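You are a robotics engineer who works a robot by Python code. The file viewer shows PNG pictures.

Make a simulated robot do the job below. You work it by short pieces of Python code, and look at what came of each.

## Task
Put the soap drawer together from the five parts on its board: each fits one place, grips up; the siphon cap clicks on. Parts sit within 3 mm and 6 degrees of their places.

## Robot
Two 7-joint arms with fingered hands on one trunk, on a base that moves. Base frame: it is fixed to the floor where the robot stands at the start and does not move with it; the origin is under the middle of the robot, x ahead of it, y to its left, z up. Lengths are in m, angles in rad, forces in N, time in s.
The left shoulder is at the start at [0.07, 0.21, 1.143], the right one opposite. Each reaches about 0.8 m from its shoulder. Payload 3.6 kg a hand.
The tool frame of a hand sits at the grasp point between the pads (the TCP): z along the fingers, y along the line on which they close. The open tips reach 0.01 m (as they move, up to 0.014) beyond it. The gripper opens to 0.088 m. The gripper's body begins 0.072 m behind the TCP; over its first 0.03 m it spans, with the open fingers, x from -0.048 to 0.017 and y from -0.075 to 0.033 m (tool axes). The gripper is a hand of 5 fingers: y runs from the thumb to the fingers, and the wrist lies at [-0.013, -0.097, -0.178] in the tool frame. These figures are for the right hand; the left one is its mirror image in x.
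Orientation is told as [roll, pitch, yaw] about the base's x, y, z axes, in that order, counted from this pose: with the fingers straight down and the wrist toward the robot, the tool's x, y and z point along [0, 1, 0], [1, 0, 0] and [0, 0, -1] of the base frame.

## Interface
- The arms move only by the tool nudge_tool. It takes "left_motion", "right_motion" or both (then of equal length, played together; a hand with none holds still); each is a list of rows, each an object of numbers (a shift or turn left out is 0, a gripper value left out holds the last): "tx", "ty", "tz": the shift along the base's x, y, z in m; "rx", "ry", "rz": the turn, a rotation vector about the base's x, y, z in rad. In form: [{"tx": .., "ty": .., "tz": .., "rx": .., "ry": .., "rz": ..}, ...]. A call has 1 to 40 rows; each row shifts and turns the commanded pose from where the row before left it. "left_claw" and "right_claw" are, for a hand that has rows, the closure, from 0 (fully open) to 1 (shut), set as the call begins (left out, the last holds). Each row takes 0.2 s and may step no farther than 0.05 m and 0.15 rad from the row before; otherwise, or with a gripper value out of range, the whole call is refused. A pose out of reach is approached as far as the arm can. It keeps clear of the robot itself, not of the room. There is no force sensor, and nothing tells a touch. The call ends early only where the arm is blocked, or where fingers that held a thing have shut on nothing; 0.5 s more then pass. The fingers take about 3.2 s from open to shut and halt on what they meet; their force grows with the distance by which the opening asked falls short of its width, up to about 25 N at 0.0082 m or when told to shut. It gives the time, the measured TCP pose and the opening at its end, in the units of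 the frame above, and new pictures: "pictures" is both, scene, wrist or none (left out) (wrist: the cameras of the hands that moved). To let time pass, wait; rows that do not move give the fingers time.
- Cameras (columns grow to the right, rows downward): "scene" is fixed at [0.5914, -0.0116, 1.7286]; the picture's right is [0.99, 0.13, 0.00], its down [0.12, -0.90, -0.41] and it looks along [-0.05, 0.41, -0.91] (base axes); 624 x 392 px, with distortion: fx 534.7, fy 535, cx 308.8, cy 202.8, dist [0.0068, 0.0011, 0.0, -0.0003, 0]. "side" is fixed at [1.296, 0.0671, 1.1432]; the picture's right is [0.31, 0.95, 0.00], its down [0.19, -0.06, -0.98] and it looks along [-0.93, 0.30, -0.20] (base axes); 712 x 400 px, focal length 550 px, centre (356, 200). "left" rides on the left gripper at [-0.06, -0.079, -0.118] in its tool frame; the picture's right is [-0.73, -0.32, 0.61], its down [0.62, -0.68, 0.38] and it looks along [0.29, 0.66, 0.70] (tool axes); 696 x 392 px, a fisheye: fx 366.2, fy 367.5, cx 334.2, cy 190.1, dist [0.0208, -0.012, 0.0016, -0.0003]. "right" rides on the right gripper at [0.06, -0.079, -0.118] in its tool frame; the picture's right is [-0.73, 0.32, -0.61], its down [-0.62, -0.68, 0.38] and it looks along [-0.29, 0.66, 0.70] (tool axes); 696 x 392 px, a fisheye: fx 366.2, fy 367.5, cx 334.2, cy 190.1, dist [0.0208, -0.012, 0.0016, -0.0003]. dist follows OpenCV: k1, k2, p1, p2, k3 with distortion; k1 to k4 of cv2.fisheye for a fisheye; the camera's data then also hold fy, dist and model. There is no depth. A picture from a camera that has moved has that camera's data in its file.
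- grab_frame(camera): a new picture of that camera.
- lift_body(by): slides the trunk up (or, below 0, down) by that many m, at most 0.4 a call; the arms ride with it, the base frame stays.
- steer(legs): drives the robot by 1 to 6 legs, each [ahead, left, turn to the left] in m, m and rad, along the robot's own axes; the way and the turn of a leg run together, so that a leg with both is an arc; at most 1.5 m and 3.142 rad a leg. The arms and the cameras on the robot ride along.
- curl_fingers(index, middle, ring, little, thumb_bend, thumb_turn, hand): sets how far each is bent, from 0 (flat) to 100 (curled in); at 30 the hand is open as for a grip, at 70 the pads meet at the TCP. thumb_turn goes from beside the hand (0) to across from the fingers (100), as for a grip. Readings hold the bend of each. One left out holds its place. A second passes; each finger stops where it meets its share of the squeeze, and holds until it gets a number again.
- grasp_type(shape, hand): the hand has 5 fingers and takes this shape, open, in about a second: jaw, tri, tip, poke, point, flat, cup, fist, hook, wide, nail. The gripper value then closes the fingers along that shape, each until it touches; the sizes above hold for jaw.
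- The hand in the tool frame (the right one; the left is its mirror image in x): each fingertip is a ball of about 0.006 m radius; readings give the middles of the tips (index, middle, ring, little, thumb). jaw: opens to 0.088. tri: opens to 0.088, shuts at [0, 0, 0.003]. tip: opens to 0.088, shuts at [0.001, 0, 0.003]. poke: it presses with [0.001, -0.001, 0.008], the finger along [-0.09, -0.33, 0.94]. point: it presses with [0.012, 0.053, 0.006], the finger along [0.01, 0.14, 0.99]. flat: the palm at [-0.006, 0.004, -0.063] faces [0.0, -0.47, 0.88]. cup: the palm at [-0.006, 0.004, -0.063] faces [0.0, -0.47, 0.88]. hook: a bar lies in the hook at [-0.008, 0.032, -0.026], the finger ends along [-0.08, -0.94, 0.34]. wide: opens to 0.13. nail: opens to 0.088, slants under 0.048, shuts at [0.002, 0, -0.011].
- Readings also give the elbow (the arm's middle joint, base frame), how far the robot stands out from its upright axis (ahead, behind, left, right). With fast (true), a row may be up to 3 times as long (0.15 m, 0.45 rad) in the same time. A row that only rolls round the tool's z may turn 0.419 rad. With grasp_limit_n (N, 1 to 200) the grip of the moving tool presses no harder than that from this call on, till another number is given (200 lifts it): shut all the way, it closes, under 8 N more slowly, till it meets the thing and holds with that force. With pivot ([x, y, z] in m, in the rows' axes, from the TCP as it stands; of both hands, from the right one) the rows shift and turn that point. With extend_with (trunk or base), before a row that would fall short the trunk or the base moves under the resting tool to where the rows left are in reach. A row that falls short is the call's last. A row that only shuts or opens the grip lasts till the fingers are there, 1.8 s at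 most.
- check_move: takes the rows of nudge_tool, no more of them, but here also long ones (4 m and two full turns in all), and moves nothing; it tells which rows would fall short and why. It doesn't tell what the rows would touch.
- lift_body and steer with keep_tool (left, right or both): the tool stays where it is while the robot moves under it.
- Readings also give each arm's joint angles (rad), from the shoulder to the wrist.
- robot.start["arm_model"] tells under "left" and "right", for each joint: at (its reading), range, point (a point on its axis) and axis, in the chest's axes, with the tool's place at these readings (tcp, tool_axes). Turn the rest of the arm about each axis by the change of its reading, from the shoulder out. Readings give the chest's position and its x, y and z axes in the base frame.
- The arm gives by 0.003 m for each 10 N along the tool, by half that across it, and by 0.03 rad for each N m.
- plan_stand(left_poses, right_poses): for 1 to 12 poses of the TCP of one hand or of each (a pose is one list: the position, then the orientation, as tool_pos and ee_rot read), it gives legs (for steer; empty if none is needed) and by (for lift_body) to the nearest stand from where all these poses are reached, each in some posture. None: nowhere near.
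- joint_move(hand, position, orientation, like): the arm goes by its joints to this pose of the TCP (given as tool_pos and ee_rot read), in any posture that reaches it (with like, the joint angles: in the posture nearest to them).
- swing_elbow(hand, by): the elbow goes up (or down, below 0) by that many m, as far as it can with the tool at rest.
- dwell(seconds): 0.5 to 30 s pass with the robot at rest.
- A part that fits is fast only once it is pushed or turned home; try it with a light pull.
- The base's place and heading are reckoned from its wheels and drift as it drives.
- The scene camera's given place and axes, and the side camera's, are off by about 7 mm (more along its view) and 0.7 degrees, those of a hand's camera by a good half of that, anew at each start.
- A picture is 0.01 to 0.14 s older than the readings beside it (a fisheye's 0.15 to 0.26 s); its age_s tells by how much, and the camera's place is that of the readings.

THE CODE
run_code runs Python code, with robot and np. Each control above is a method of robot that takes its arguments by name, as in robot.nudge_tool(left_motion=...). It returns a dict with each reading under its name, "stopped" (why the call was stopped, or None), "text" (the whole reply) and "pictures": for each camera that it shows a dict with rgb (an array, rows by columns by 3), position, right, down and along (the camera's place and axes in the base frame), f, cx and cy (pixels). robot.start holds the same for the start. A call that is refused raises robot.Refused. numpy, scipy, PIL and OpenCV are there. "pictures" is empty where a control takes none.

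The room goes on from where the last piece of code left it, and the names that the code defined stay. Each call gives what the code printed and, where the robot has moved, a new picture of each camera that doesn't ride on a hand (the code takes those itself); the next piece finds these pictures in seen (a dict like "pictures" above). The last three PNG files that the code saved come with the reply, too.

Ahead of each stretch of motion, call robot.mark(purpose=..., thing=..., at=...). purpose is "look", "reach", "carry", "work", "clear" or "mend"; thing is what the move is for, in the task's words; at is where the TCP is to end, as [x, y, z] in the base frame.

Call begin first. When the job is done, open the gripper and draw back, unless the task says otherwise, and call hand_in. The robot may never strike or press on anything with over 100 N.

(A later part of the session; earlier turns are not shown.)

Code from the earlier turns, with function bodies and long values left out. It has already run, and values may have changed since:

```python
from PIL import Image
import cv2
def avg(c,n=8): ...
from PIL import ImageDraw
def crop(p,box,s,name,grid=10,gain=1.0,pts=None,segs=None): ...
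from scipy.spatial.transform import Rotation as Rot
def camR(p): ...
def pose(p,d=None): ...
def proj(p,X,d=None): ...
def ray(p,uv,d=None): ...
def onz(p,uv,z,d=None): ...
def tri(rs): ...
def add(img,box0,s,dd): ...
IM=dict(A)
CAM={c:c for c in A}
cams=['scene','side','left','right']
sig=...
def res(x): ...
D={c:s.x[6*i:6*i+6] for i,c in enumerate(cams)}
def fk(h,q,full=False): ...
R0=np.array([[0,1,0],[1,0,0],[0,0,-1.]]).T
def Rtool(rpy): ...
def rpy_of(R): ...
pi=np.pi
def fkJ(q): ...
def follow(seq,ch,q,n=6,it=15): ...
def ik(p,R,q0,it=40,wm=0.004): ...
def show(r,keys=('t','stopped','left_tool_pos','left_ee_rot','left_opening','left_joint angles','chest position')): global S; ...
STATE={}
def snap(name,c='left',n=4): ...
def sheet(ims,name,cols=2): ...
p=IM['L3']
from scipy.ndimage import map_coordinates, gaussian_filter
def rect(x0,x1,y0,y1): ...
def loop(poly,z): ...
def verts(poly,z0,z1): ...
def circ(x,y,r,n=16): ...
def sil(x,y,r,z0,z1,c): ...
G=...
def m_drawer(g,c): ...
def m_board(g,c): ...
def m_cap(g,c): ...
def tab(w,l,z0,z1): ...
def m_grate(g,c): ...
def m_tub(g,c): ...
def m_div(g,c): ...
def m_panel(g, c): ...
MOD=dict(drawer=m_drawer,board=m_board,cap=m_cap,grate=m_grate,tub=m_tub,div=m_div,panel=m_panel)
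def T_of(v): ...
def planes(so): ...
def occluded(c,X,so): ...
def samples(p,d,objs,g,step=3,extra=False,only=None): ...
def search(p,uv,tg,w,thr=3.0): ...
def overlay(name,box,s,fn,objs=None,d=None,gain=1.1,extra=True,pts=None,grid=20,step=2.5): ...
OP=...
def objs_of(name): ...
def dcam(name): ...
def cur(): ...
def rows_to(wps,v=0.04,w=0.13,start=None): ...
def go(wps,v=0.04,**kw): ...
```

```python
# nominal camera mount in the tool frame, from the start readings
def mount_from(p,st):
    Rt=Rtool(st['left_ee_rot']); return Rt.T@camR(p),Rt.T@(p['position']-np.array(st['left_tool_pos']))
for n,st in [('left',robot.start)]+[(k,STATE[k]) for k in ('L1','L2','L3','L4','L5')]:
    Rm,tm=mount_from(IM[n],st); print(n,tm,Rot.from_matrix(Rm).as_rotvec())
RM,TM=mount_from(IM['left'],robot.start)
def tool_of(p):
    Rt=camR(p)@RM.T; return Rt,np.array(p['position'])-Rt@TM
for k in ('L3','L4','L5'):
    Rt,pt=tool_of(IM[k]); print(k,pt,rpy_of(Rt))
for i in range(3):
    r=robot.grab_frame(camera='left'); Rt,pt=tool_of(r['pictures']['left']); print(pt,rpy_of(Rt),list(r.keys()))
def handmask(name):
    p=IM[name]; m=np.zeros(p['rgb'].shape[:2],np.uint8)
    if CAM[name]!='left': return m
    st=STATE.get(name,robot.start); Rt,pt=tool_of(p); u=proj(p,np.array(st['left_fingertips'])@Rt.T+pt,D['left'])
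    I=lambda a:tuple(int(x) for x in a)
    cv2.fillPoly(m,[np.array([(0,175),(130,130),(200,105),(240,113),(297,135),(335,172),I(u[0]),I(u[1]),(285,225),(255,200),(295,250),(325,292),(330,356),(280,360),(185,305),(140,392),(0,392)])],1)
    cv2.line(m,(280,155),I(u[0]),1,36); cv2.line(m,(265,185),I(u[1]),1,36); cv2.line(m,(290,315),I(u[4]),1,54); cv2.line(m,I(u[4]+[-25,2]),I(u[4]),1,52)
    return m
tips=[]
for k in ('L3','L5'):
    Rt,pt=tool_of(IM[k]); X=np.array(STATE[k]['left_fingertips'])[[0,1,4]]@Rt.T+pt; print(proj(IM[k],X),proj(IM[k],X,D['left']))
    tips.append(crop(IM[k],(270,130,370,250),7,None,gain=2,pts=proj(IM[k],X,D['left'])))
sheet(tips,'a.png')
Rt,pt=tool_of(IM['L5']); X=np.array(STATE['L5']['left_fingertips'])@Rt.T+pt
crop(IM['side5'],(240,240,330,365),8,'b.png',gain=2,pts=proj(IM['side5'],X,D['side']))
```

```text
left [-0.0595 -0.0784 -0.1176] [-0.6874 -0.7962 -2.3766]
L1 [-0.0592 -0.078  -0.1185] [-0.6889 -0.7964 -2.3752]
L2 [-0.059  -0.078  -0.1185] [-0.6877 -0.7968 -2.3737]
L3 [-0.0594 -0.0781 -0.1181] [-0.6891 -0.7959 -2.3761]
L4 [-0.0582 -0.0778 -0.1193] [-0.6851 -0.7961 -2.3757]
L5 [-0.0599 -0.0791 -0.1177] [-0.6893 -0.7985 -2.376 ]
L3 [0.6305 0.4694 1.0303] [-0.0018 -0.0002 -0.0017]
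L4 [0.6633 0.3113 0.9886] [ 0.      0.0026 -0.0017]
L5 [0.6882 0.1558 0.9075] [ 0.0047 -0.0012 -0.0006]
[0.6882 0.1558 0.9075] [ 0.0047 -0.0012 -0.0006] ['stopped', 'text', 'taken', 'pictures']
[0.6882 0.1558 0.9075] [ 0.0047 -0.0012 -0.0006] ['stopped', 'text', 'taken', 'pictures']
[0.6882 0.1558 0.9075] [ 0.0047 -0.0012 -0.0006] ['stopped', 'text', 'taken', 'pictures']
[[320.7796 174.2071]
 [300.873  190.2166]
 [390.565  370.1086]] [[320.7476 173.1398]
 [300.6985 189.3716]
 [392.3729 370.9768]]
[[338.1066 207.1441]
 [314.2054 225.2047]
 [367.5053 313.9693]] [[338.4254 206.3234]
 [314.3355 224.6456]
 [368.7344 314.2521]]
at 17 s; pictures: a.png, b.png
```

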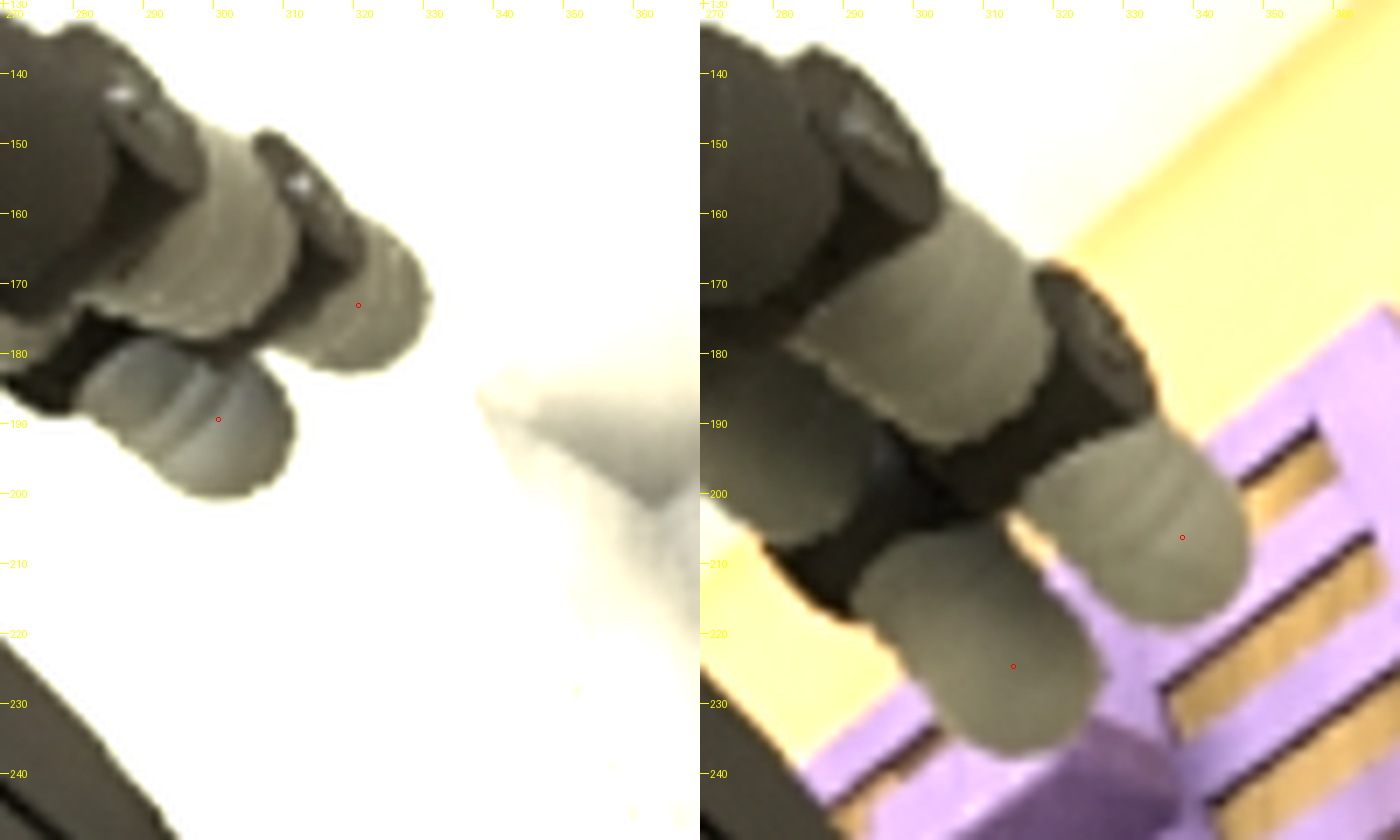

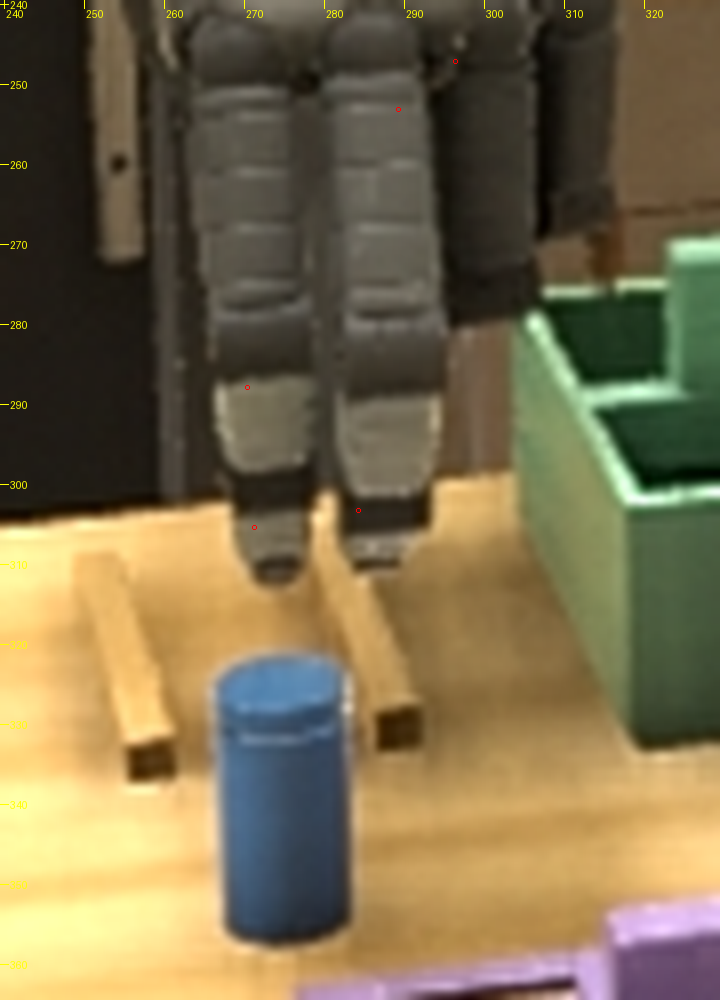

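```python
import time
V={}; PR={}
def setp(k,v,s,mean=None): V[k]=np.array(v,float).ravel().copy(); PR[k]=((V[k].copy() if mean is None else np.array(mean,float)),np.ones(len(V[k]))*s)
for k,v in G.items(): setp('g:'+k,[v],2.0)
for c in cams: setp('c:'+c,D[c],np.array(sig[c]),np.zeros(6))
setp('z0',[0.83],0.01); setp('tilt',[0,0],0.001)
for n,v in OP.items(): setp('o:'+n,[v[0],v[1],v[5]],np.array([.01,.01,.1 if n!='cap' else 1e-4]))
SCN={}; NOW={n:'o:'+n for n in OP}
def reg(name,s=(.0005,.0015)):
    SCN[name]=dict(NOW)
    if CAM[name] in('left','right'): setp('i:'+name,np.zeros(6),np.array([s[0]]*3+[s[1]]*3))
for n in ('scene','side','L2','L3','L4','L5','side3','side5','scene3','scene5'): reg(n)
for n in ('left','right'): reg(n,(.003,.004))
def dcam(name): return V['c:'+CAM[name]]+V.get('i:'+name,0)
HANDIM={'side3':'L3','side5':'L5','scene3':'L3','scene5':'L5'}
def tool_at(name):
    n=HANDIM.get(name,name); R,c=pose(IM[n],V.get('i:'+n)); Rt=R@RM.T; return Rt,c-Rt@TM
def objpose(key,name=None):
    v=V[key]
    if key[0]=='o':
        a,b=V['tilt']; z=V['z0'][0]+a*(v[1]-.33)-b*(v[0]-.67); c,s=np.cos(v[2]),np.sin(v[2])
        return np.array([[1,0,b],[0,1,-a],[-b,a,1]])@np.array([[c,-s,0],[s,c,0],[0,0,1]]),np.array([v[0],v[1],z])
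    if key[0]=='w': return T_of(v)
    Rt,pt=tool_at(name); Rh=Rt@R0.T; R,t=T_of(v); return Rh@R,pt+Rh@t   # held: pose in the hand frame (base axes at yaw 0)
def objs_of(name): return {n:objpose(k,name) for n,k in SCN[name].items()}
def syncG():
    for k in G: G[k]=V['g:'+k][0]
TIPS=[('side5',0,(273.6,307.8)),('side5',1,(286.9,306.2)),('side3',0,(505.6,179.1)),('side3',1,(515.8,180.3)),('side3',4,(472.3,168.3)),
('L3',0,(319.8,171.9)),('L3',1,(300.8,189.9)),('L5',0,(336.4,207.5)),('L5',1,(315.3,225.8))]
def tipres():
    r=[]
    for n,i,uv in TIPS:
        Rt,pt=tool_at(n); r+=list((proj(IM[n],Rt@np.array(STATE[n]['left_fingertips'][i])+pt,dcam(n))[0]-uv)/(1.5 if CAM[n]=='left' else 0.8))
    return np.array(r)
PFX=dict(drawer='d',board='b',cap='c',grate='g',tub='t',div='v',panel='p')
MASK={}
def match(names,w,only=None):
    B=[]
    for n in names:
        p=IM[n]
        if n not in MASK: MASK[n]=handmask(n)
        for q in samples(p,dcam(n),objs_of(n),G,3,only=only):
            uv=q['uv']; o,ok=search(p,uv,q['tg'],w)
            if len(uv)==0: continue
            ok&=MASK[n][uv[:,1].astype(int),uv[:,0].astype(int)]==0
            if ok.sum()==0: continue
            nr=np.c_[-q['tg'][:,1],q['tg'][:,0]]; cnt=np.bincount(q['ei'][ok])[q['ei'][ok]]
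            B.append(dict(im=n,obj=q['obj'],ei=q['ei'][ok],s=q['s'][ok],nr=nr[ok],uv=(uv+o[:,None]*nr)[ok],sg=0.4*np.sqrt(1+cnt/4)))
    return B
def bres(b):
    n=b['im']; d=dcam(n); Ro,to=objpose(SCN[n][b['obj']],n); c=pose(IM[n],d)[1]
    E=np.array(MOD[b['obj']](G,(c-to)@Ro*1000)[0],float); s=b['s'][:,None]
    X=(E[b['ei'],0]*(1-s)+E[b['ei'],1]*s)@Ro.T/1000+to
    return ((proj(IM[n],X,d)-b['uv'])*b['nr']).sum(1)
def fit(names,free,ws=(3,2,1.5,1.2),only=None,tips=True,verbose=True):
    global COV,IDX
    free=[k for k in V if free(k)]; IDX={}; N=0
    for k in free: IDX[k]=N; N+=len(V[k])
    def jac(f,deps):
        r=f(); cols=[];J=[]
        for k in deps:
            if k not in IDX: continue
            for j in range(len(V[k])):
                e=1e-3 if k[0]=='g' else 1e-6; V[k][j]+=e
                if k[0]=='g': syncG()
                J.append((f()-r)/e); V[k][j]-=e; cols.append(IDX[k]+j)
                if k[0]=='g': syncG()
        return r,np.array(J).T,cols
    for w in ws:
        B=match(names,w,only); L=[]
        for b in B:
            n=b['im']; deps=['c:'+CAM[n],'i:'+HANDIM.get(n,n),SCN[n][b['obj']],'z0','tilt']+[k for k in V if k[:3]=='g:'+PFX[b['obj']]]
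            L.append(jac(lambda:bres(b),deps)+(b['sg'],0.35*w))
        if tips: L.append(jac(tipres,[k for k in V if k[0] in 'ci'])+(1.0,3.0))
        dx=np.zeros(N)
        for it in range(5):
            H=np.zeros((N,N)); g=np.zeros(N)
            for k in free:
                i=IDX[k]+np.arange(len(V[k])); H[i,i]+=1/PR[k][1]**2; g[i]+=(V[k]-PR[k][0])/PR[k][1]**2
            for r,J,cols,sg,c in L:
                if not cols: continue
                W=1/sg**2/(1+((r+J@dx[cols])/(c*(2 if it==0 else 1)))**2); H[np.ix_(cols,cols)]+=J.T@(J*W[:,None]); g[cols]+=J.T@(W*r)
            dx=-np.linalg.solve(H,g)
        for k in free: V[k]+=dx[IDX[k]:IDX[k]+len(V[k])]
        syncG()
    COV=np.linalg.inv(H)
    if verbose: print({n:(sum(len(b['s']) for b in B if b['im']==n),round(float(np.median(np.abs(np.concatenate([bres(b) for b in B if b['im']==n]+[[0]])))),2)) for n in names})
def pv(*ks):
    for k in ks: print(k,V[k],'+-',np.sqrt(np.diag(COV))[IDX[k]:IDX[k]+len(V[k])] if k in IDX else '')
t=time.time()
USE=['scene','side','left','right','L2','L3','L4','L5']
fit(USE,lambda k:k[0]!='g',ws=(4,3,2.5))
fit(USE,lambda k:True,ws=(2.5,2,1.5,1.2)); print(time.time()-t)
pv(*[k for k in V if k[0]!='g']); print({k:round(float(v),1) for k,v in G.items()}); print(tipres())
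overlay('L3',(250,0,696,392),3,'a.png')
overlay('L4',(150,0,696,392),2.5,'b.png')
```

```text
{'scene': (1088, 0.34), 'side': (1100, 0.45), 'left': (1155, 0.42), 'right': (734, 0.38), 'L2': (1153, 0.4), 'L3': (1641, 0.54), 'L4': (1195, 0.53), 'L5': (439, 0.47)}
{'scene': (1056, 0.16), 'side': (1063, 0.24), 'left': (1094, 0.22), 'right': (698, 0.2), 'L2': (1087, 0.18), 'L3': (1617, 0.17), 'L4': (1149, 0.18), 'L5': (374, 0.24)}
3.6873857975006104
c:scene [-0.0031  0.0035 -0.0021 -0.0017  0.0033 -0.0024] +- [0.0022 0.0019 0.0012 0.002  0.0024 0.0018]
c:side [-0.0055 -0.0056 -0.0049 -0.0032 -0.0026  0.0003] +- [0.0015 0.001  0.001  0.0013 0.002  0.0011]
c:left [ 0.0004 -0.0001  0.0012 -0.0018 -0.0005  0.002 ] +- [0.0004 0.0004 0.0005 0.0016 0.0012 0.0015]
c:right [ 0.0008  0.0003 -0.0028  0.0002  0.0018 -0.0006] +- [0.0022 0.0022 0.0025 0.0033 0.0034 0.0033]
z0 [0.8342] +- [0.0005]
tilt [0.0006 0.0006] +- [0.0008 0.0009]
o:drawer [ 0.5815  0.4459 -0.0162] +- [0.0006 0.0005 0.0019]
o:board [ 0.6745  0.3238 -0.0168] +- [0.0006 0.0005 0.0019]
o:cap [0.6877 0.1533 0.    ] +- [0.0006 0.0005 0.0001]
o:grate [ 0.75    0.2    -0.0452] +- [0.0006 0.0005 0.0025]
o:tub [ 0.6006  0.2496 -0.0365] +- [0.0006 0.0005 0.0022]
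o:div [ 0.6768  0.2745 -0.0163] +- [0.0006 0.0005 0.0028]
o:panel [0.6732 0.3402 1.5504] +- [0.0006 0.0005 0.002 ]
i:L2 [ 0.0002  0.0002  0.0002 -0.0013  0.0004 -0.0003] +- [0.0004 0.0004 0.0004 0.001  0.001  0.0009]
i:L3 [-0.001   0.0004  0.0003  0.      0.0002  0.0006] +- [0.0003 0.0004 0.0003 0.0009 0.0009 0.0008]
i:L4 [ 0.001   0.0002 -0.0003 -0.0001 -0.     -0.0002] +- [0.0003 0.0003 0.0003 0.0009 0.0009 0.0008]
i:L5 [-0.0003 -0.0006  0.      0.0008 -0.0006 -0.0004] +- [0.0004 0.0004 0.0004 0.0011 0.0011 0.0009]
i:left [ 0.0011 -0.0005 -0.0012  0.0027 -0.0006  0.0026] +- [0.0007 0.0006 0.0005 0.0012 0.0013 0.0009]
i:right [ 0.0008  0.0003 -0.0016  0.0001  0.0012 -0.0004] +- [0.0022 0.0022 0.0024 0.0032 0.0032 0.0032]
{'dL': 220.2, 'dW': 149.9, 'dH': 54.6, 'dt': 3.0, 'dym': -3.4, 'dxc': 110.2, 'dfl': 7.2, 'dzf': 2.0, 'dpx': 70.1, 'dpy': -38.5, 'dpr': 3.8, 'dpz': 36.1, 'dxs': 129.0, 'dgap': 4.4, 'drw': 2.0, 'drd': 3.5, 'drz': 52.0, 'dlz': 48.0, 'dld': 4.0, 'dll': 10.0, 'dch': 19.9, 'bL': 298.5, 'bW': 437.7, 'cR': 9.7, 'cH': 37.5, 'gL': 103.8, 'gW': 65.5, 'gT': 3.1, 'gtw': 9.1, 'gtl': 22.7, 'gth': 23.4, 'tL': 104.1, 'tW': 65.5, 'tH': 43.8, 'tt': 3.0, 'tch': 19.9, 'ttw': 9.2, 'ttl': 27.4, 'tth': 67.3, 'vW': 73.0, 'vH': 46.0, 'vT': 3.2, 'vtw': 6.5, 'vtl': 31.1, 'vth': 70.5, 'pL': 179.1, 'pT': 17.1, 'pH': 68.7, 'pco': 86.9, 'pci': 76.2, 'pcd': 7.6, 'pch': 50.0}
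[-0.1743 -0.1473 -0.6287 -0.7664  0.0302  1.2536 -0.4562 -0.4297  0.161   0.4033  0.2198  1.183  -0.4305 -0.0505  0.7828 -0.4538 -1.1569 -0.5065]
at 17 s; pictures: a.png, b.png
```

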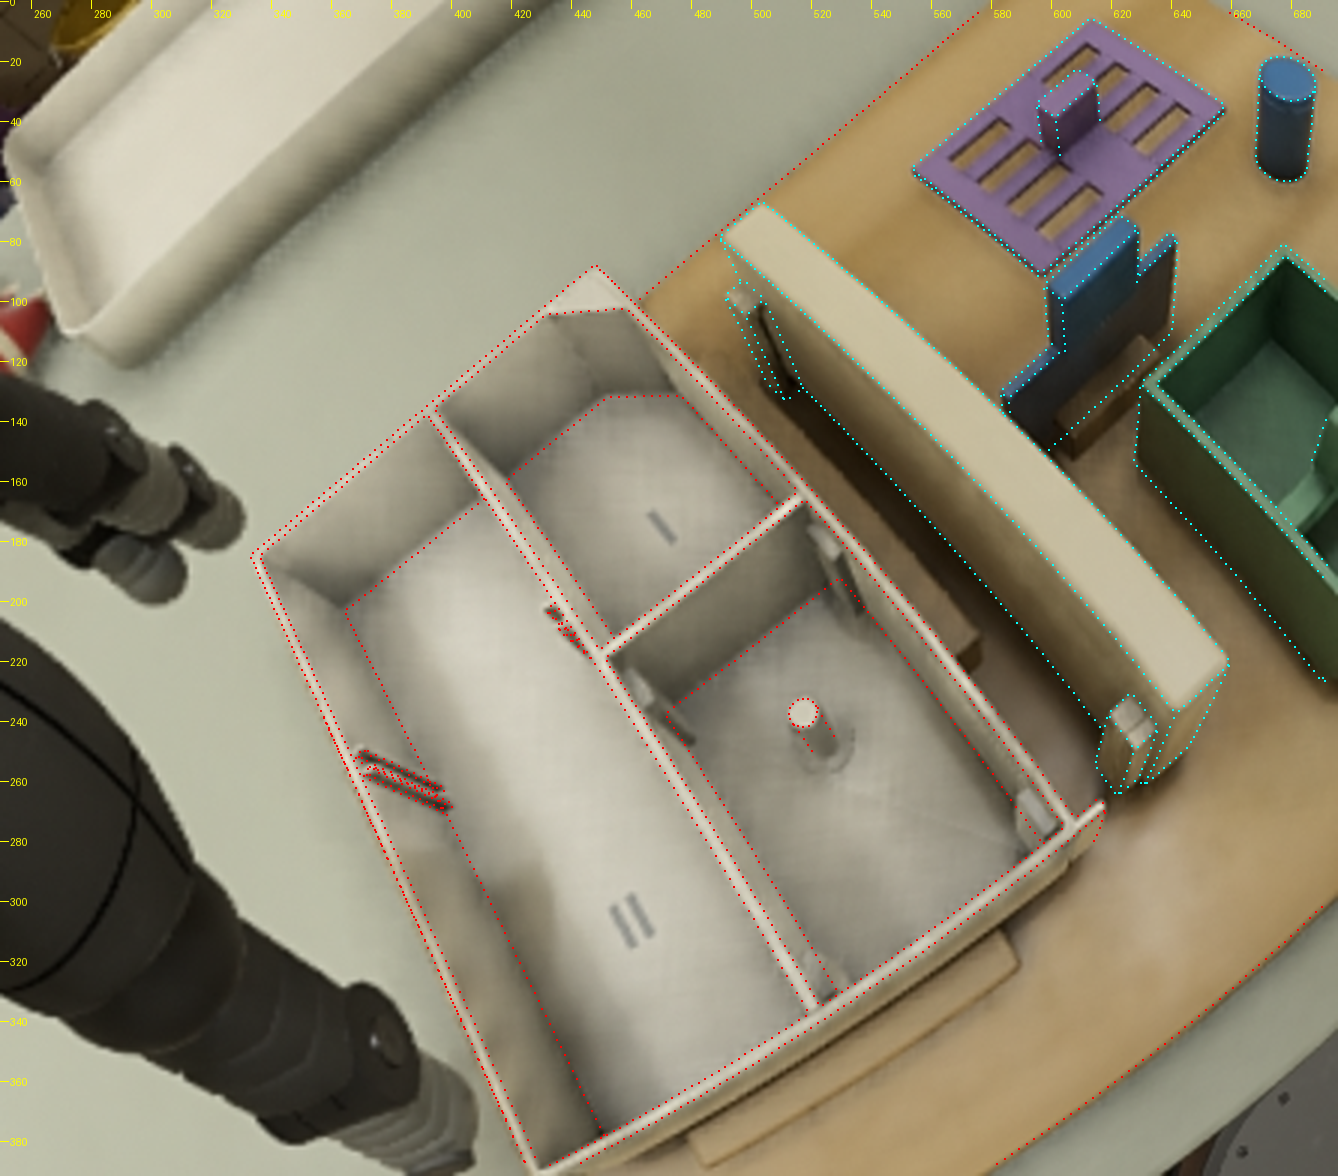

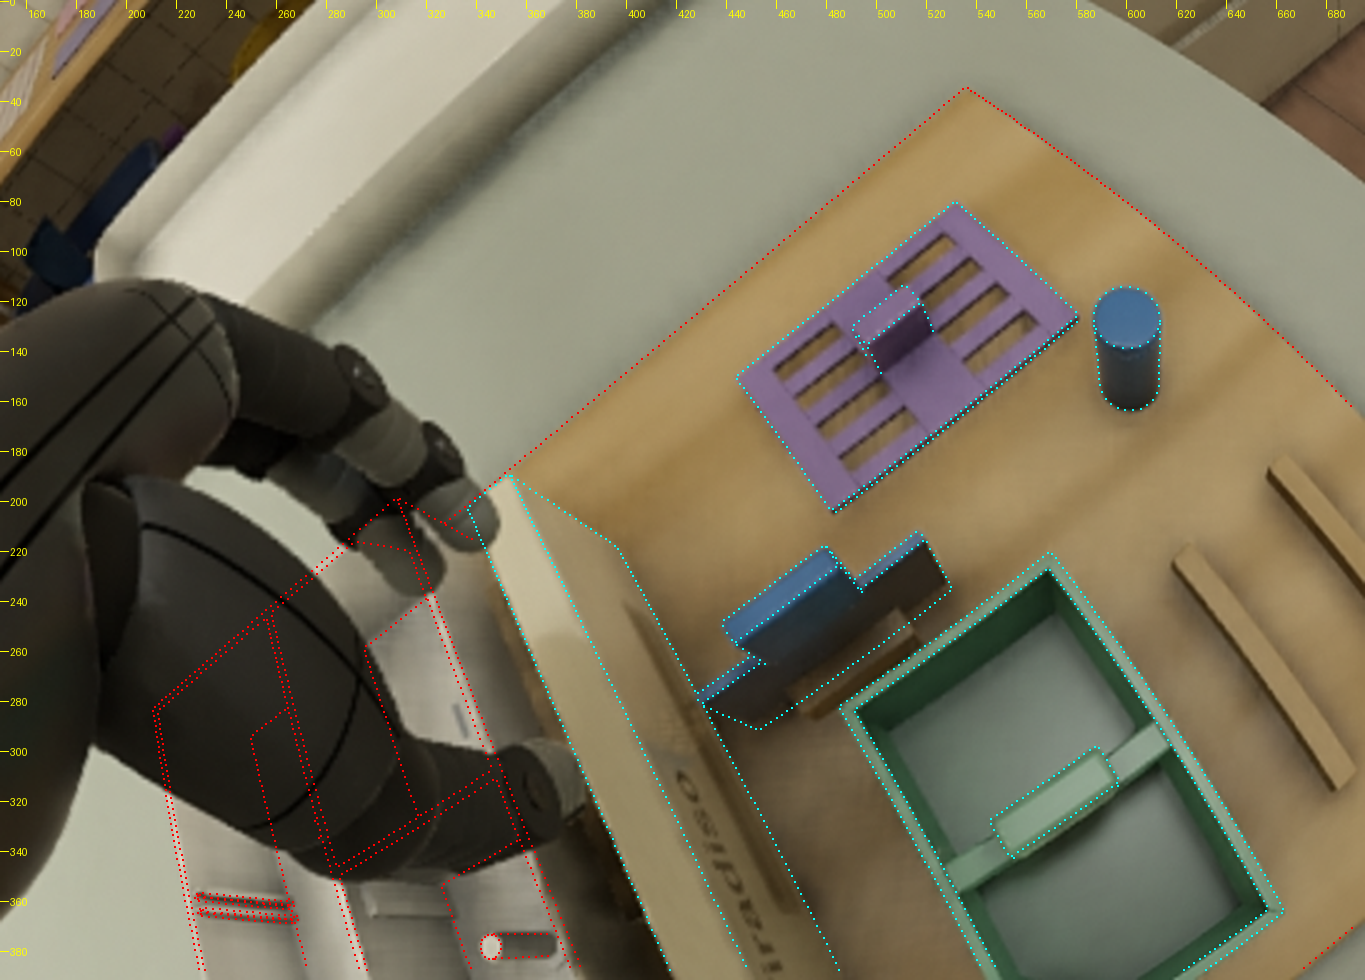

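```python
def cur():
    p=robot.grab_frame(camera='left')['pictures']['left']; Rt,pt=tool_of(p); return pt,Rt
print(tool_at('L5')[1])
go([([0.6877,0.1533,0.866],[0,0,0],0.015)])
print(cur()[0])
snap('L6'); reg('L6')
r=robot.nudge_tool(left_motion=[{}],left_claw=1.0,grasp_limit_n=15); show(r); print(r['left_fingertips'])
snap('L7'); snap('side7','side')
sheet([crop(IM['L6'],(260,160,460,360),3.5,None,gain=1.4,grid=20),crop(IM['L7'],(260,160,460,360),3.5,None,gain=1.4,grid=20)],'a.png')
crop(IM['side7'],(240,270,330,365),8,'b.png',gain=2)
```

```text
[0.6889 0.1557 0.908 ]
{'t': 18.5, 'stopped': None, 'left_tool_pos': [0.6874, 0.1531, 0.868], 'left_ee_rot': [-0.002, 0.0, 0.0], 'left_opening': 0.0398, 'left_joint angles': [0.581, 0.204, -1.241, 1.309, 0.003, -1.093, 1.25], 'chest position': [0.1879, 0.1539, 1.3767]}
[0.6888 0.1536 0.8705]
{'t': 20.9, 'stopped': None, 'left_tool_pos': [0.6872, 0.153, 0.8678], 'left_ee_rot': [-0.002, 0.0, 0.0], 'left_opening': 0.0124, 'left_joint angles': [0.579, 0.202, -1.241, 1.309, 0.002, -1.093, 1.251], 'chest position': [0.1879, 0.1539, 1.3767]}
[[-0.0088, 0.0098, 0.003], [0.0074, 0.0098, 0.0024], [0.0212, -0.0063, -0.0519], [0.0305, -0.0061, -0.0576], [-0.0012, -0.015, 0.0014]]
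at 21 s; pictures: scene, side, a.png, b.png
```

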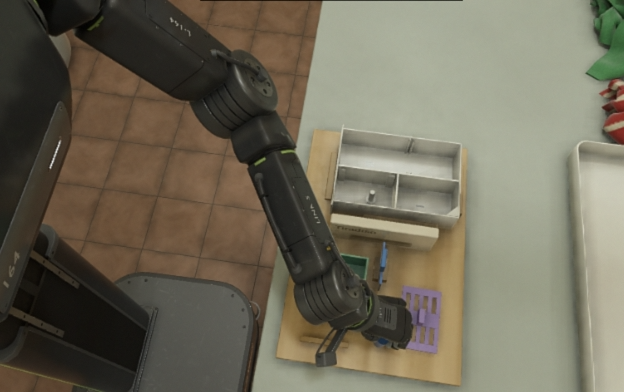

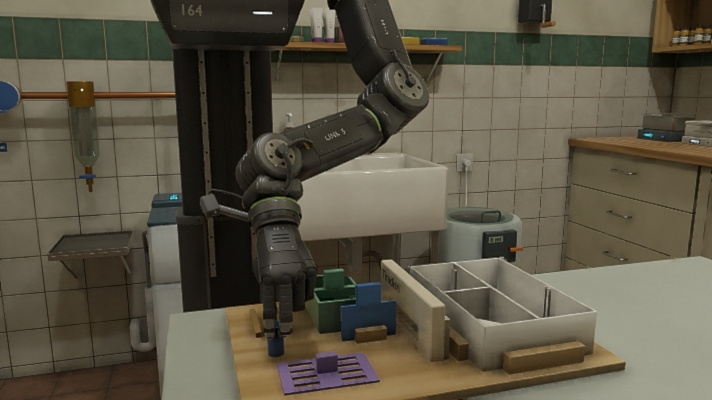

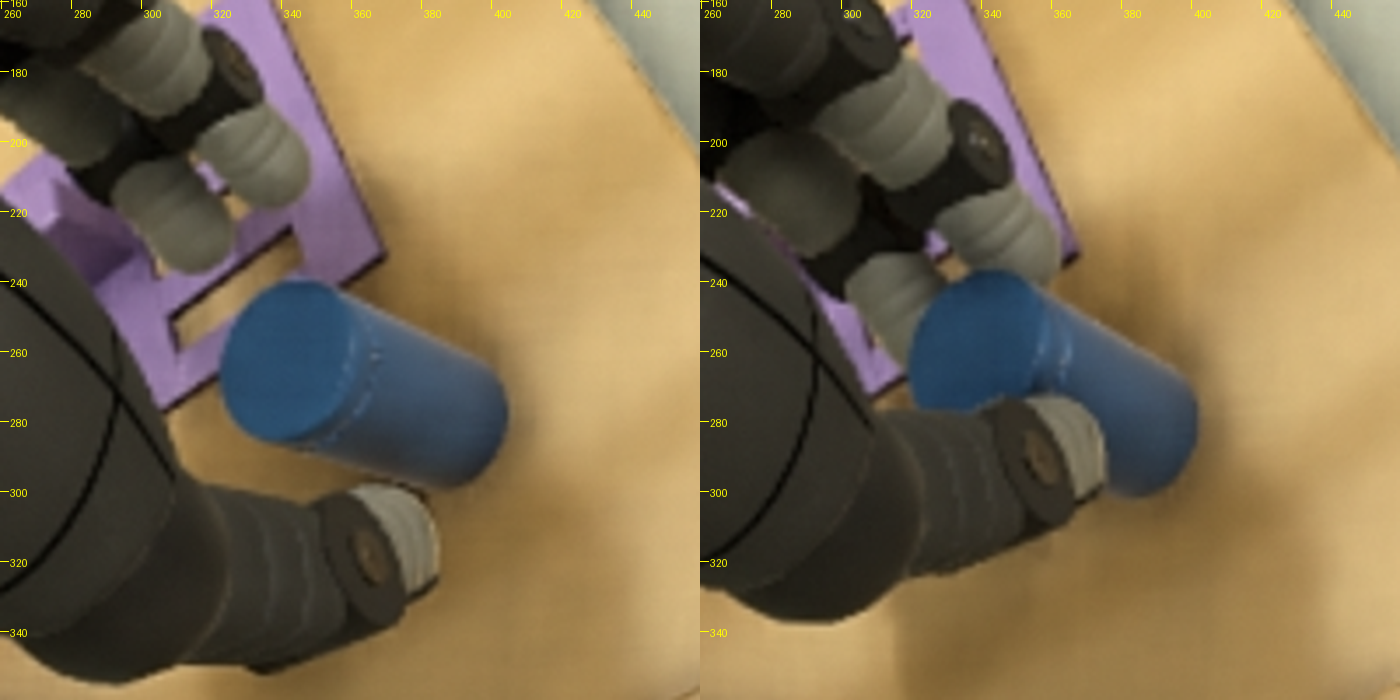

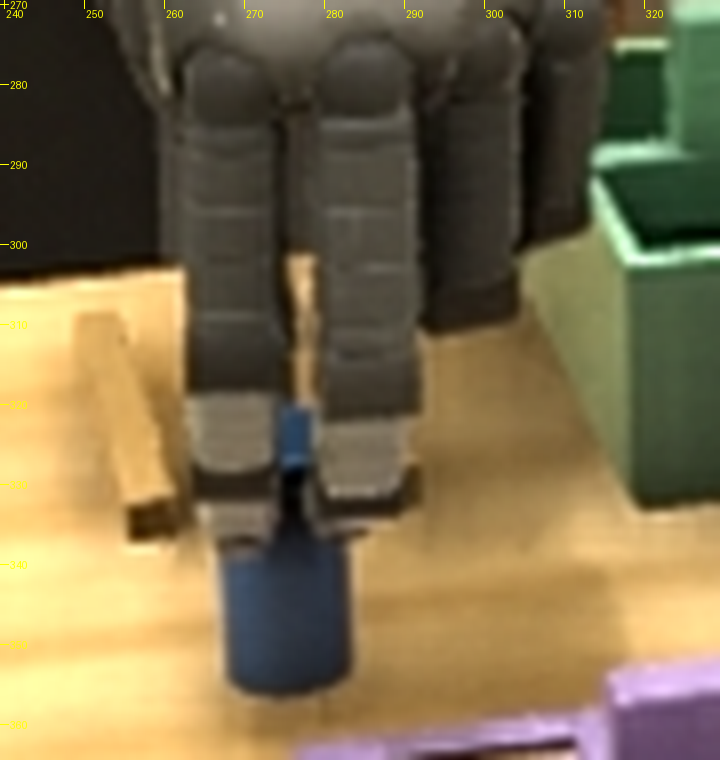

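```python
def hold(obj,key,name):
    Ro,to=objpose(NOW[obj],name); Rt,pt=tool_at(name); Rh=Rt@R0.T
    setp(key,np.r_[Rh.T@(to-pt),Rot.from_matrix(Rh.T@Ro).as_euler('xyz')],np.array([.005]*3+[.15,.15,.15 if obj!='cap' else 1e-3])); NOW[obj]=key
def look(n,cs=('left','side','scene')):
    out=[]
    for c in cs:
        nm={'left':'L','side':'side','scene':'scene','right':'R'}[c]+str(n); snap(nm,c); reg(nm); MASK.pop(nm,None); out.append(nm)
        if c!='left': HANDIM[nm]='L'+str(n)
    return out
_hm=handmask
def handmask(name):
    if CAM[name]=='left': return _hm(name)
    p=IM[name]; m=np.zeros(p['rgb'].shape[:2],np.uint8)
    if name not in HANDIM: return m
    Rt,pt=tool_at(name); ft=np.array(STATE[name]['left_fingertips']); sc=p['f']/np.linalg.norm(pt-p['position'])
    U=lambda x:tuple(int(round(a)) for a in proj(p,Rt@np.array(x)+pt,dcam(name))[0])
    for i,s in ((0,1),(1,1),(4,-1)):
        k=ft[i]+[0,s*.014,-.028]; cv2.line(m,U(ft[i]),U(k),1,int(.017*sc)); cv2.line(m,U(k),U([ft[i][0],.015 if s>0 else -.04,-.07]),1,int(.02*sc))
    cv2.line(m,U([.028,.01,-.035]),U([.028,.01,-.07]),1,int(.034*sc)); cv2.line(m,U([.012,0,-.075]),U([.013,-.097,-.178]),1,int(.08*sc))
    el=tuple(int(a) for a in proj(p,np.array(STATE[name]['left_elbow']),dcam(name))[0]); cv2.line(m,U([.013,-.097,-.178]),el,1,int(.13*sc))
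    return m
nm=look(7); hold('cap','h:cap7','L7')
for n in nm: SCN[n]=dict(NOW)
V['h:cap7'][4]+=0.08; V['h:cap7'][0]-=0.002; V['h:cap7'][2]+=0.001
fit(['L7','side7'],lambda k:k in('h:cap7','i:L7'),ws=(4,3,2,1.5),tips=False); pv('h:cap7','i:L7'); print(PR['h:cap7'][0],tool_at('L7')[1],cur()[0])
sheet([overlay('L7',(290,200,430,340),5,None,gain=1.4),overlay('side7',(240,280,330,370),7,None,gain=2)],'a.png')
```

```text
{'L7': (305, 0.21), 'side7': (1002, 0.25)}
h:cap7 [-0.0033  0.0007 -0.0344  0.0367  0.0906  0.001 ] +- [0.0002 0.0001 0.0002 0.0064 0.0085 0.001 ]
i:L7 [ 0.0002  0.0001  0.0005  0.0001  0.0014 -0.0004] +- [0.0002 0.0002 0.0002 0.001  0.001  0.0008]
[-0.001   0.     -0.0363  0.0043  0.0022  0.001 ] [0.6887 0.1533 0.8697] [0.6886 0.1534 0.8703]
at 21 s; pictures: a.png
```

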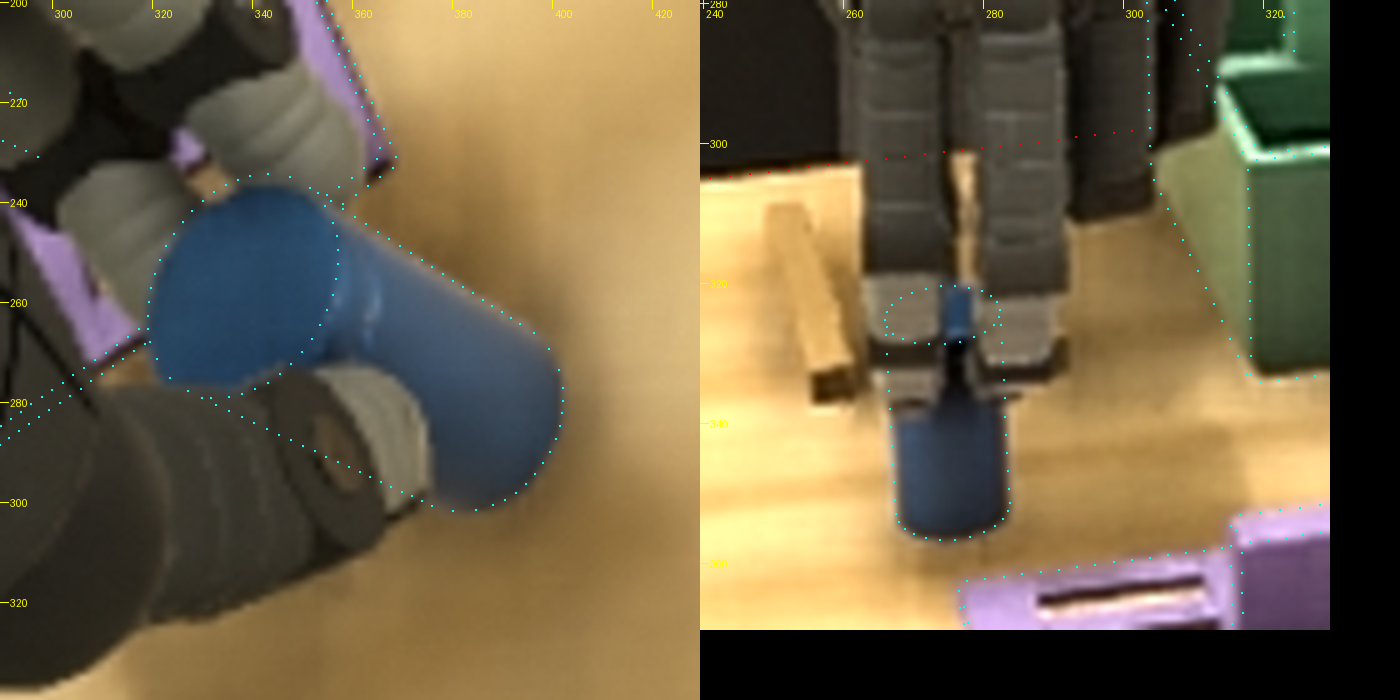

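```python
def dr(x,y,z):
    R,t=objpose(NOW['drawer']); return R@np.array([x,y,z])/1000+t
def tcp_for(key,pos,Ro):
    R,t=T_of(V[key]); Rh=Ro@R.T; return np.array(pos)-Rh@t,Rh@R0
def rel(obj,name):
    Ro,to=objpose(SCN[name][obj],name); Rd,td=objpose(SCN[name]['drawer'],name)
    return np.round(Rd.T@(to-td)*1000,2),np.round(Rot.from_matrix(Rd.T@Ro).as_euler('xyz',degrees=True),2)
p1,R1=tcp_for('h:cap7',dr(G['dpx'],G['dpy'],58),np.eye(3)); print(p1,rpy_of(R1))
wps=[([0.688,0.155,0.90],None,0.016),([0.683,0.19,0.955],None,0.035),([0.66,0.37,0.962],R1,0.04),(p1+[0,-0.004,0.02],R1,0.025),(p1,R1,0.012)]
print(robot.check_move(left_motion=rows_to(wps))['text'])
robot.mark(purpose='carry',thing='siphon cap',at=(p1-[0,0,0.055]).tolist())
go(wps); time.sleep(0.8); nm=look(8); print(S['left_fingertips'])
setp('h:cap8',V['h:cap7'],PR['h:cap7'][1]); NOW['cap']='h:cap8'
for n in nm: SCN[n]=dict(NOW)
fit(['L8','side8'],lambda k:k in('h:cap8','i:L8'),ws=(4,3,2,1.5),tips=False); pv('h:cap8','i:L8'); print(tool_at('L8')[1],cur()[0],rel('cap','L8'))
overlay('L8',(200,60,696,392),2.8,'a.png',gain=1.2); overlay('side8',(400,190,520,320),7,'b.png',gain=1.6)
```

```text
[0.6511 0.4068 0.9268] [-0.0368 -0.0905  0.0023]
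every row is in reach
left fingertips at the last pose, as now bent (base frame): [[0.66, 0.398, 0.922], [0.659, 0.414, 0.921], [0.639, 0.429, 0.974], [0.639, 0.438, 0.979], [0.635, 0.405, 0.92]]
{'t': 24.6, 'stopped': None, 'left_tool_pos': [0.6499, 0.4057, 0.9231], 'left_ee_rot': [-0.036, -0.092, 0.004], 'left_opening': 0.0119, 'left_joint angles': [0.396, 0.998, -1.087, 1.861, 0.106, -0.803, 1.267], 'chest position': [0.1881, 0.1554, 1.3775]}
[[-0.0082, 0.0093, 0.0026], [0.0062, 0.0085, 0.0034], [0.0212, -0.0041, -0.0552], [0.0305, -0.0047, -0.0591], [-0.0012, -0.015, 0.0014]]
{'L8': (1382, 0.27), 'side8': (1025, 0.25)}
h:cap8 [-0.0031 -0.0026 -0.0334 -0.0592  0.0391  0.001 ] +- [0.0001 0.0001 0.0002 0.0062 0.0091 0.001 ]
i:L8 [-0.0011 -0.0012 -0.0007 -0.0001 -0.0007  0.0008] +- [0.0001 0.0001 0.0001 0.0004 0.0005 0.0003]
[0.6497 0.4062 0.9247] [0.6491 0.4062 0.9229] (array([ 68.89, -42.42,  57.03]), array([-5.47, -3.08,  0.94]))
at 25 s; pictures: scene, side, a.png, b.png
```

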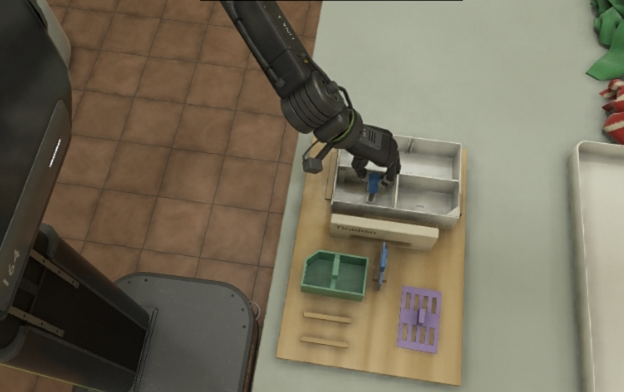

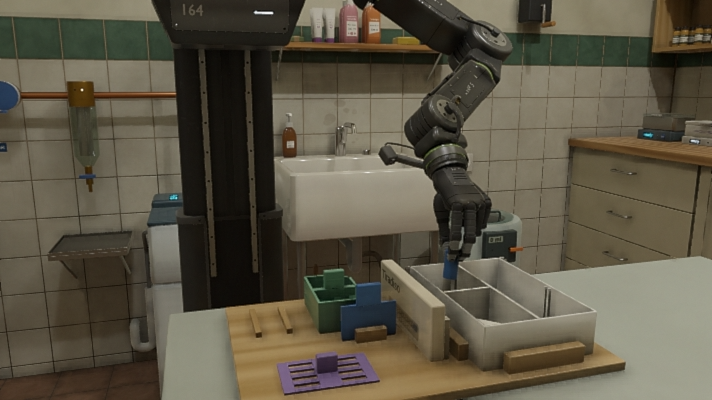

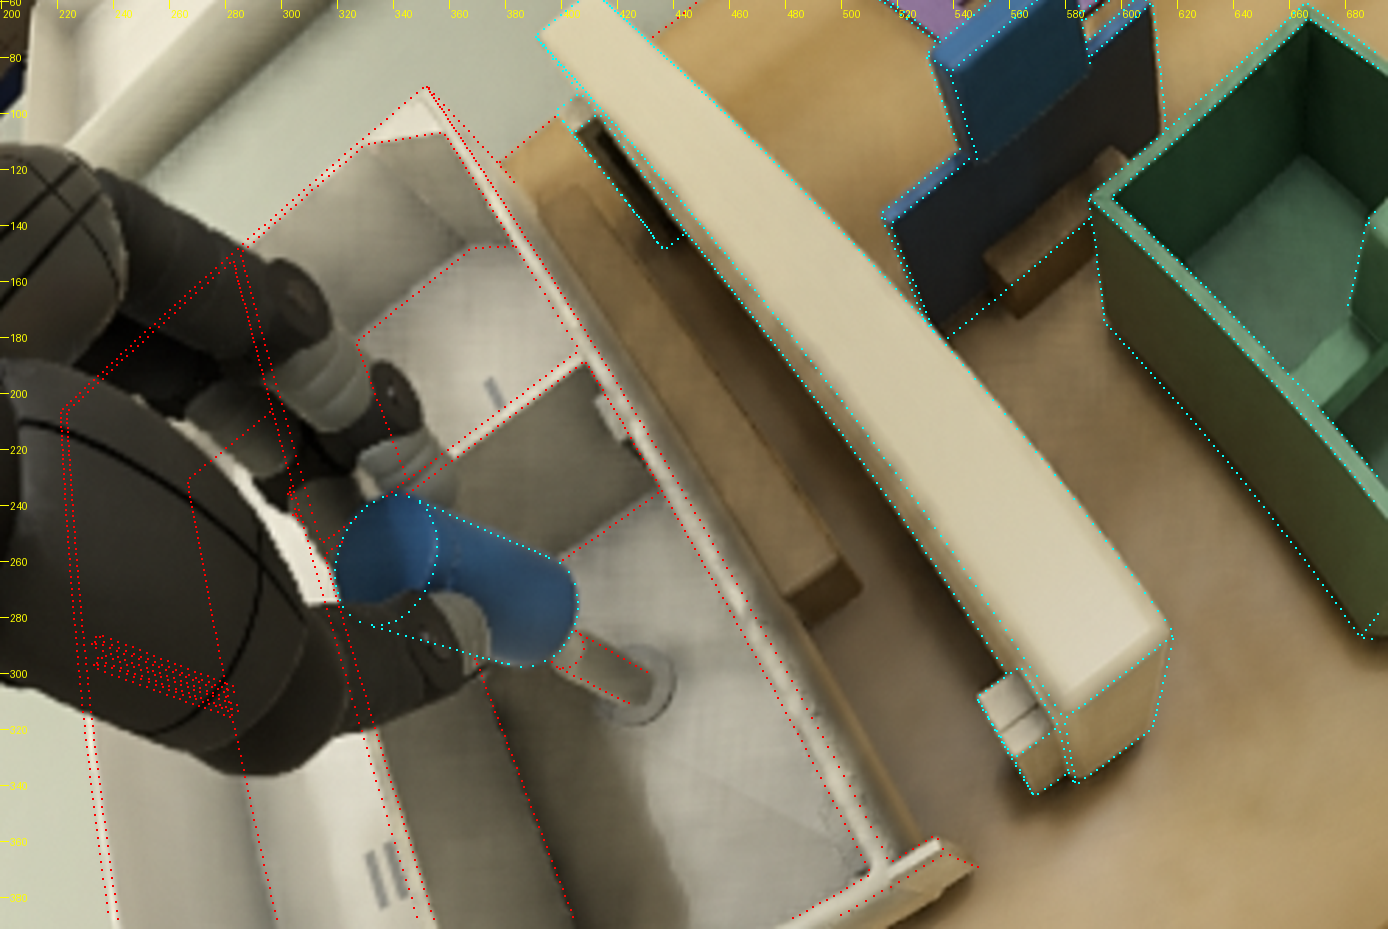

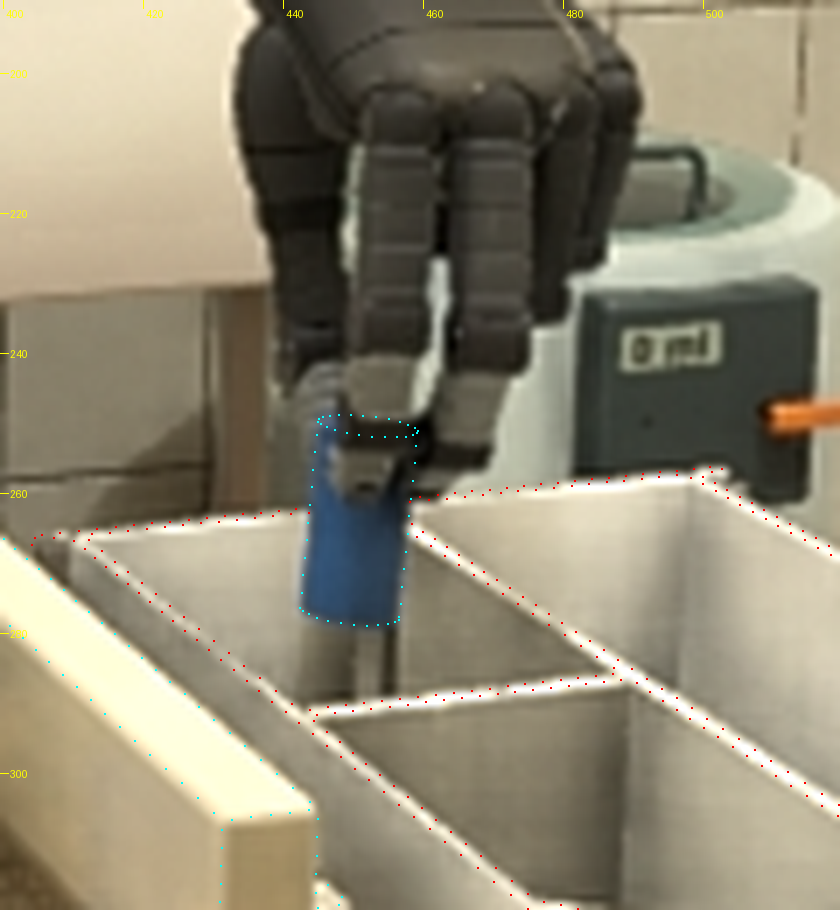

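```python
for k in list(PR):
    if k.startswith('i:L'): PR[k]=(PR[k][0],np.array([.001]*3+[.0015]*3))
_reg=reg
def reg(name,s=(.001,.0015)): _reg(name,s)
def newkey(obj,key):
    setp(key,V[NOW[obj]],PR[NOW[obj]][1]); NOW[obj]=key
newkey('cap','h:cap9'); nm=look(9); V['i:L9'][:]=V['i:L8']
USE=['scene','side','left','right','L2','L3','L4','L5','L6','L9','side9','scene9']
fit(USE,lambda k:k not in('h:cap7','h:cap8','i:L7','i:L8'),ws=(2.5,2,1.5,1.2))
pv('c:left','z0','o:drawer','h:cap9','i:L9'); print({k:round(float(v),1) for k,v in G.items()}); print(rel('cap','L9'),tool_at('L9')[1])
sheet([overlay('L9',(300,210,460,340),4.5,None,gain=1.3),overlay('scene9',(350,155,400,215),11,None,gain=1.3)],'a.png')
sheet([crop(IM['L9'],(385,80,465,165),8,None,gain=1.6),crop(IM['L9'],(490,280,600,392),6,None,gain=1.2)],'b.png')
```

```text
{'scene': (1057, 0.15), 'side': (1060, 0.23), 'left': (1091, 0.22), 'right': (698, 0.19), 'L2': (1083, 0.19), 'L3': (1630, 0.17), 'L4': (1152, 0.19), 'L5': (376, 0.25), 'L6': (350, 0.24), 'L9': (1329, 0.21), 'side9': (1009, 0.22), 'scene9': (936, 0.17)}
c:left [ 0.0001 -0.0002  0.0013 -0.0023  0.0005  0.0019] +- [0.0004 0.0005 0.0006 0.0017 0.0013 0.0016]
z0 [0.8337] +- [0.0006]
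o:drawer [ 0.5813  0.4461 -0.0164] +- [0.0007 0.0006 0.0021]
h:cap9 [-0.0032 -0.0026 -0.0332 -0.0453  0.0599  0.001 ] +- [0.0005 0.0003 0.0004 0.0064 0.0101 0.001 ]
i:L9 [-0.0009 -0.0008 -0.0005 -0.0001 -0.0006  0.0004] +- [0.0004 0.0005 0.0005 0.0008 0.0009 0.0007]
{'dL': 220.2, 'dW': 149.9, 'dH': 54.4, 'dt': 3.0, 'dym': -3.4, 'dxc': 110.3, 'dfl': 7.2, 'dzf': 2.0, 'dpx': 70.1, 'dpy': -38.5, 'dpr': 3.8, 'dpz': 36.0, 'dxs': 129.0, 'dgap': 4.4, 'drw': 2.0, 'drd': 3.5, 'drz': 52.0, 'dlz': 48.0, 'dld': 4.0, 'dll': 10.0, 'dch': 19.9, 'bL': 298.5, 'bW': 437.9, 'cR': 9.7, 'cH': 37.6, 'gL': 103.9, 'gW': 65.6, 'gT': 2.9, 'gtw': 9.1, 'gtl': 22.8, 'gth': 23.3, 'tL': 104.2, 'tW': 65.6, 'tH': 43.7, 'tt': 3.0, 'tch': 20.0, 'ttw': 9.2, 'ttl': 27.2, 'tth': 67.4, 'vW': 73.1, 'vH': 45.9, 'vT': 3.2, 'vtw': 6.7, 'vtl': 30.9, 'vth': 70.4, 'pL': 179.4, 'pT': 17.3, 'pH': 68.6, 'pco': 86.8, 'pci': 76.2, 'pcd': 7.5, 'pch': 49.7}
(array([ 68.74, -42.41,  57.23]), array([-4.69, -1.88,  0.92])) [0.6494 0.4063 0.9242]
at 25 s; pictures: a.png, b.png
```

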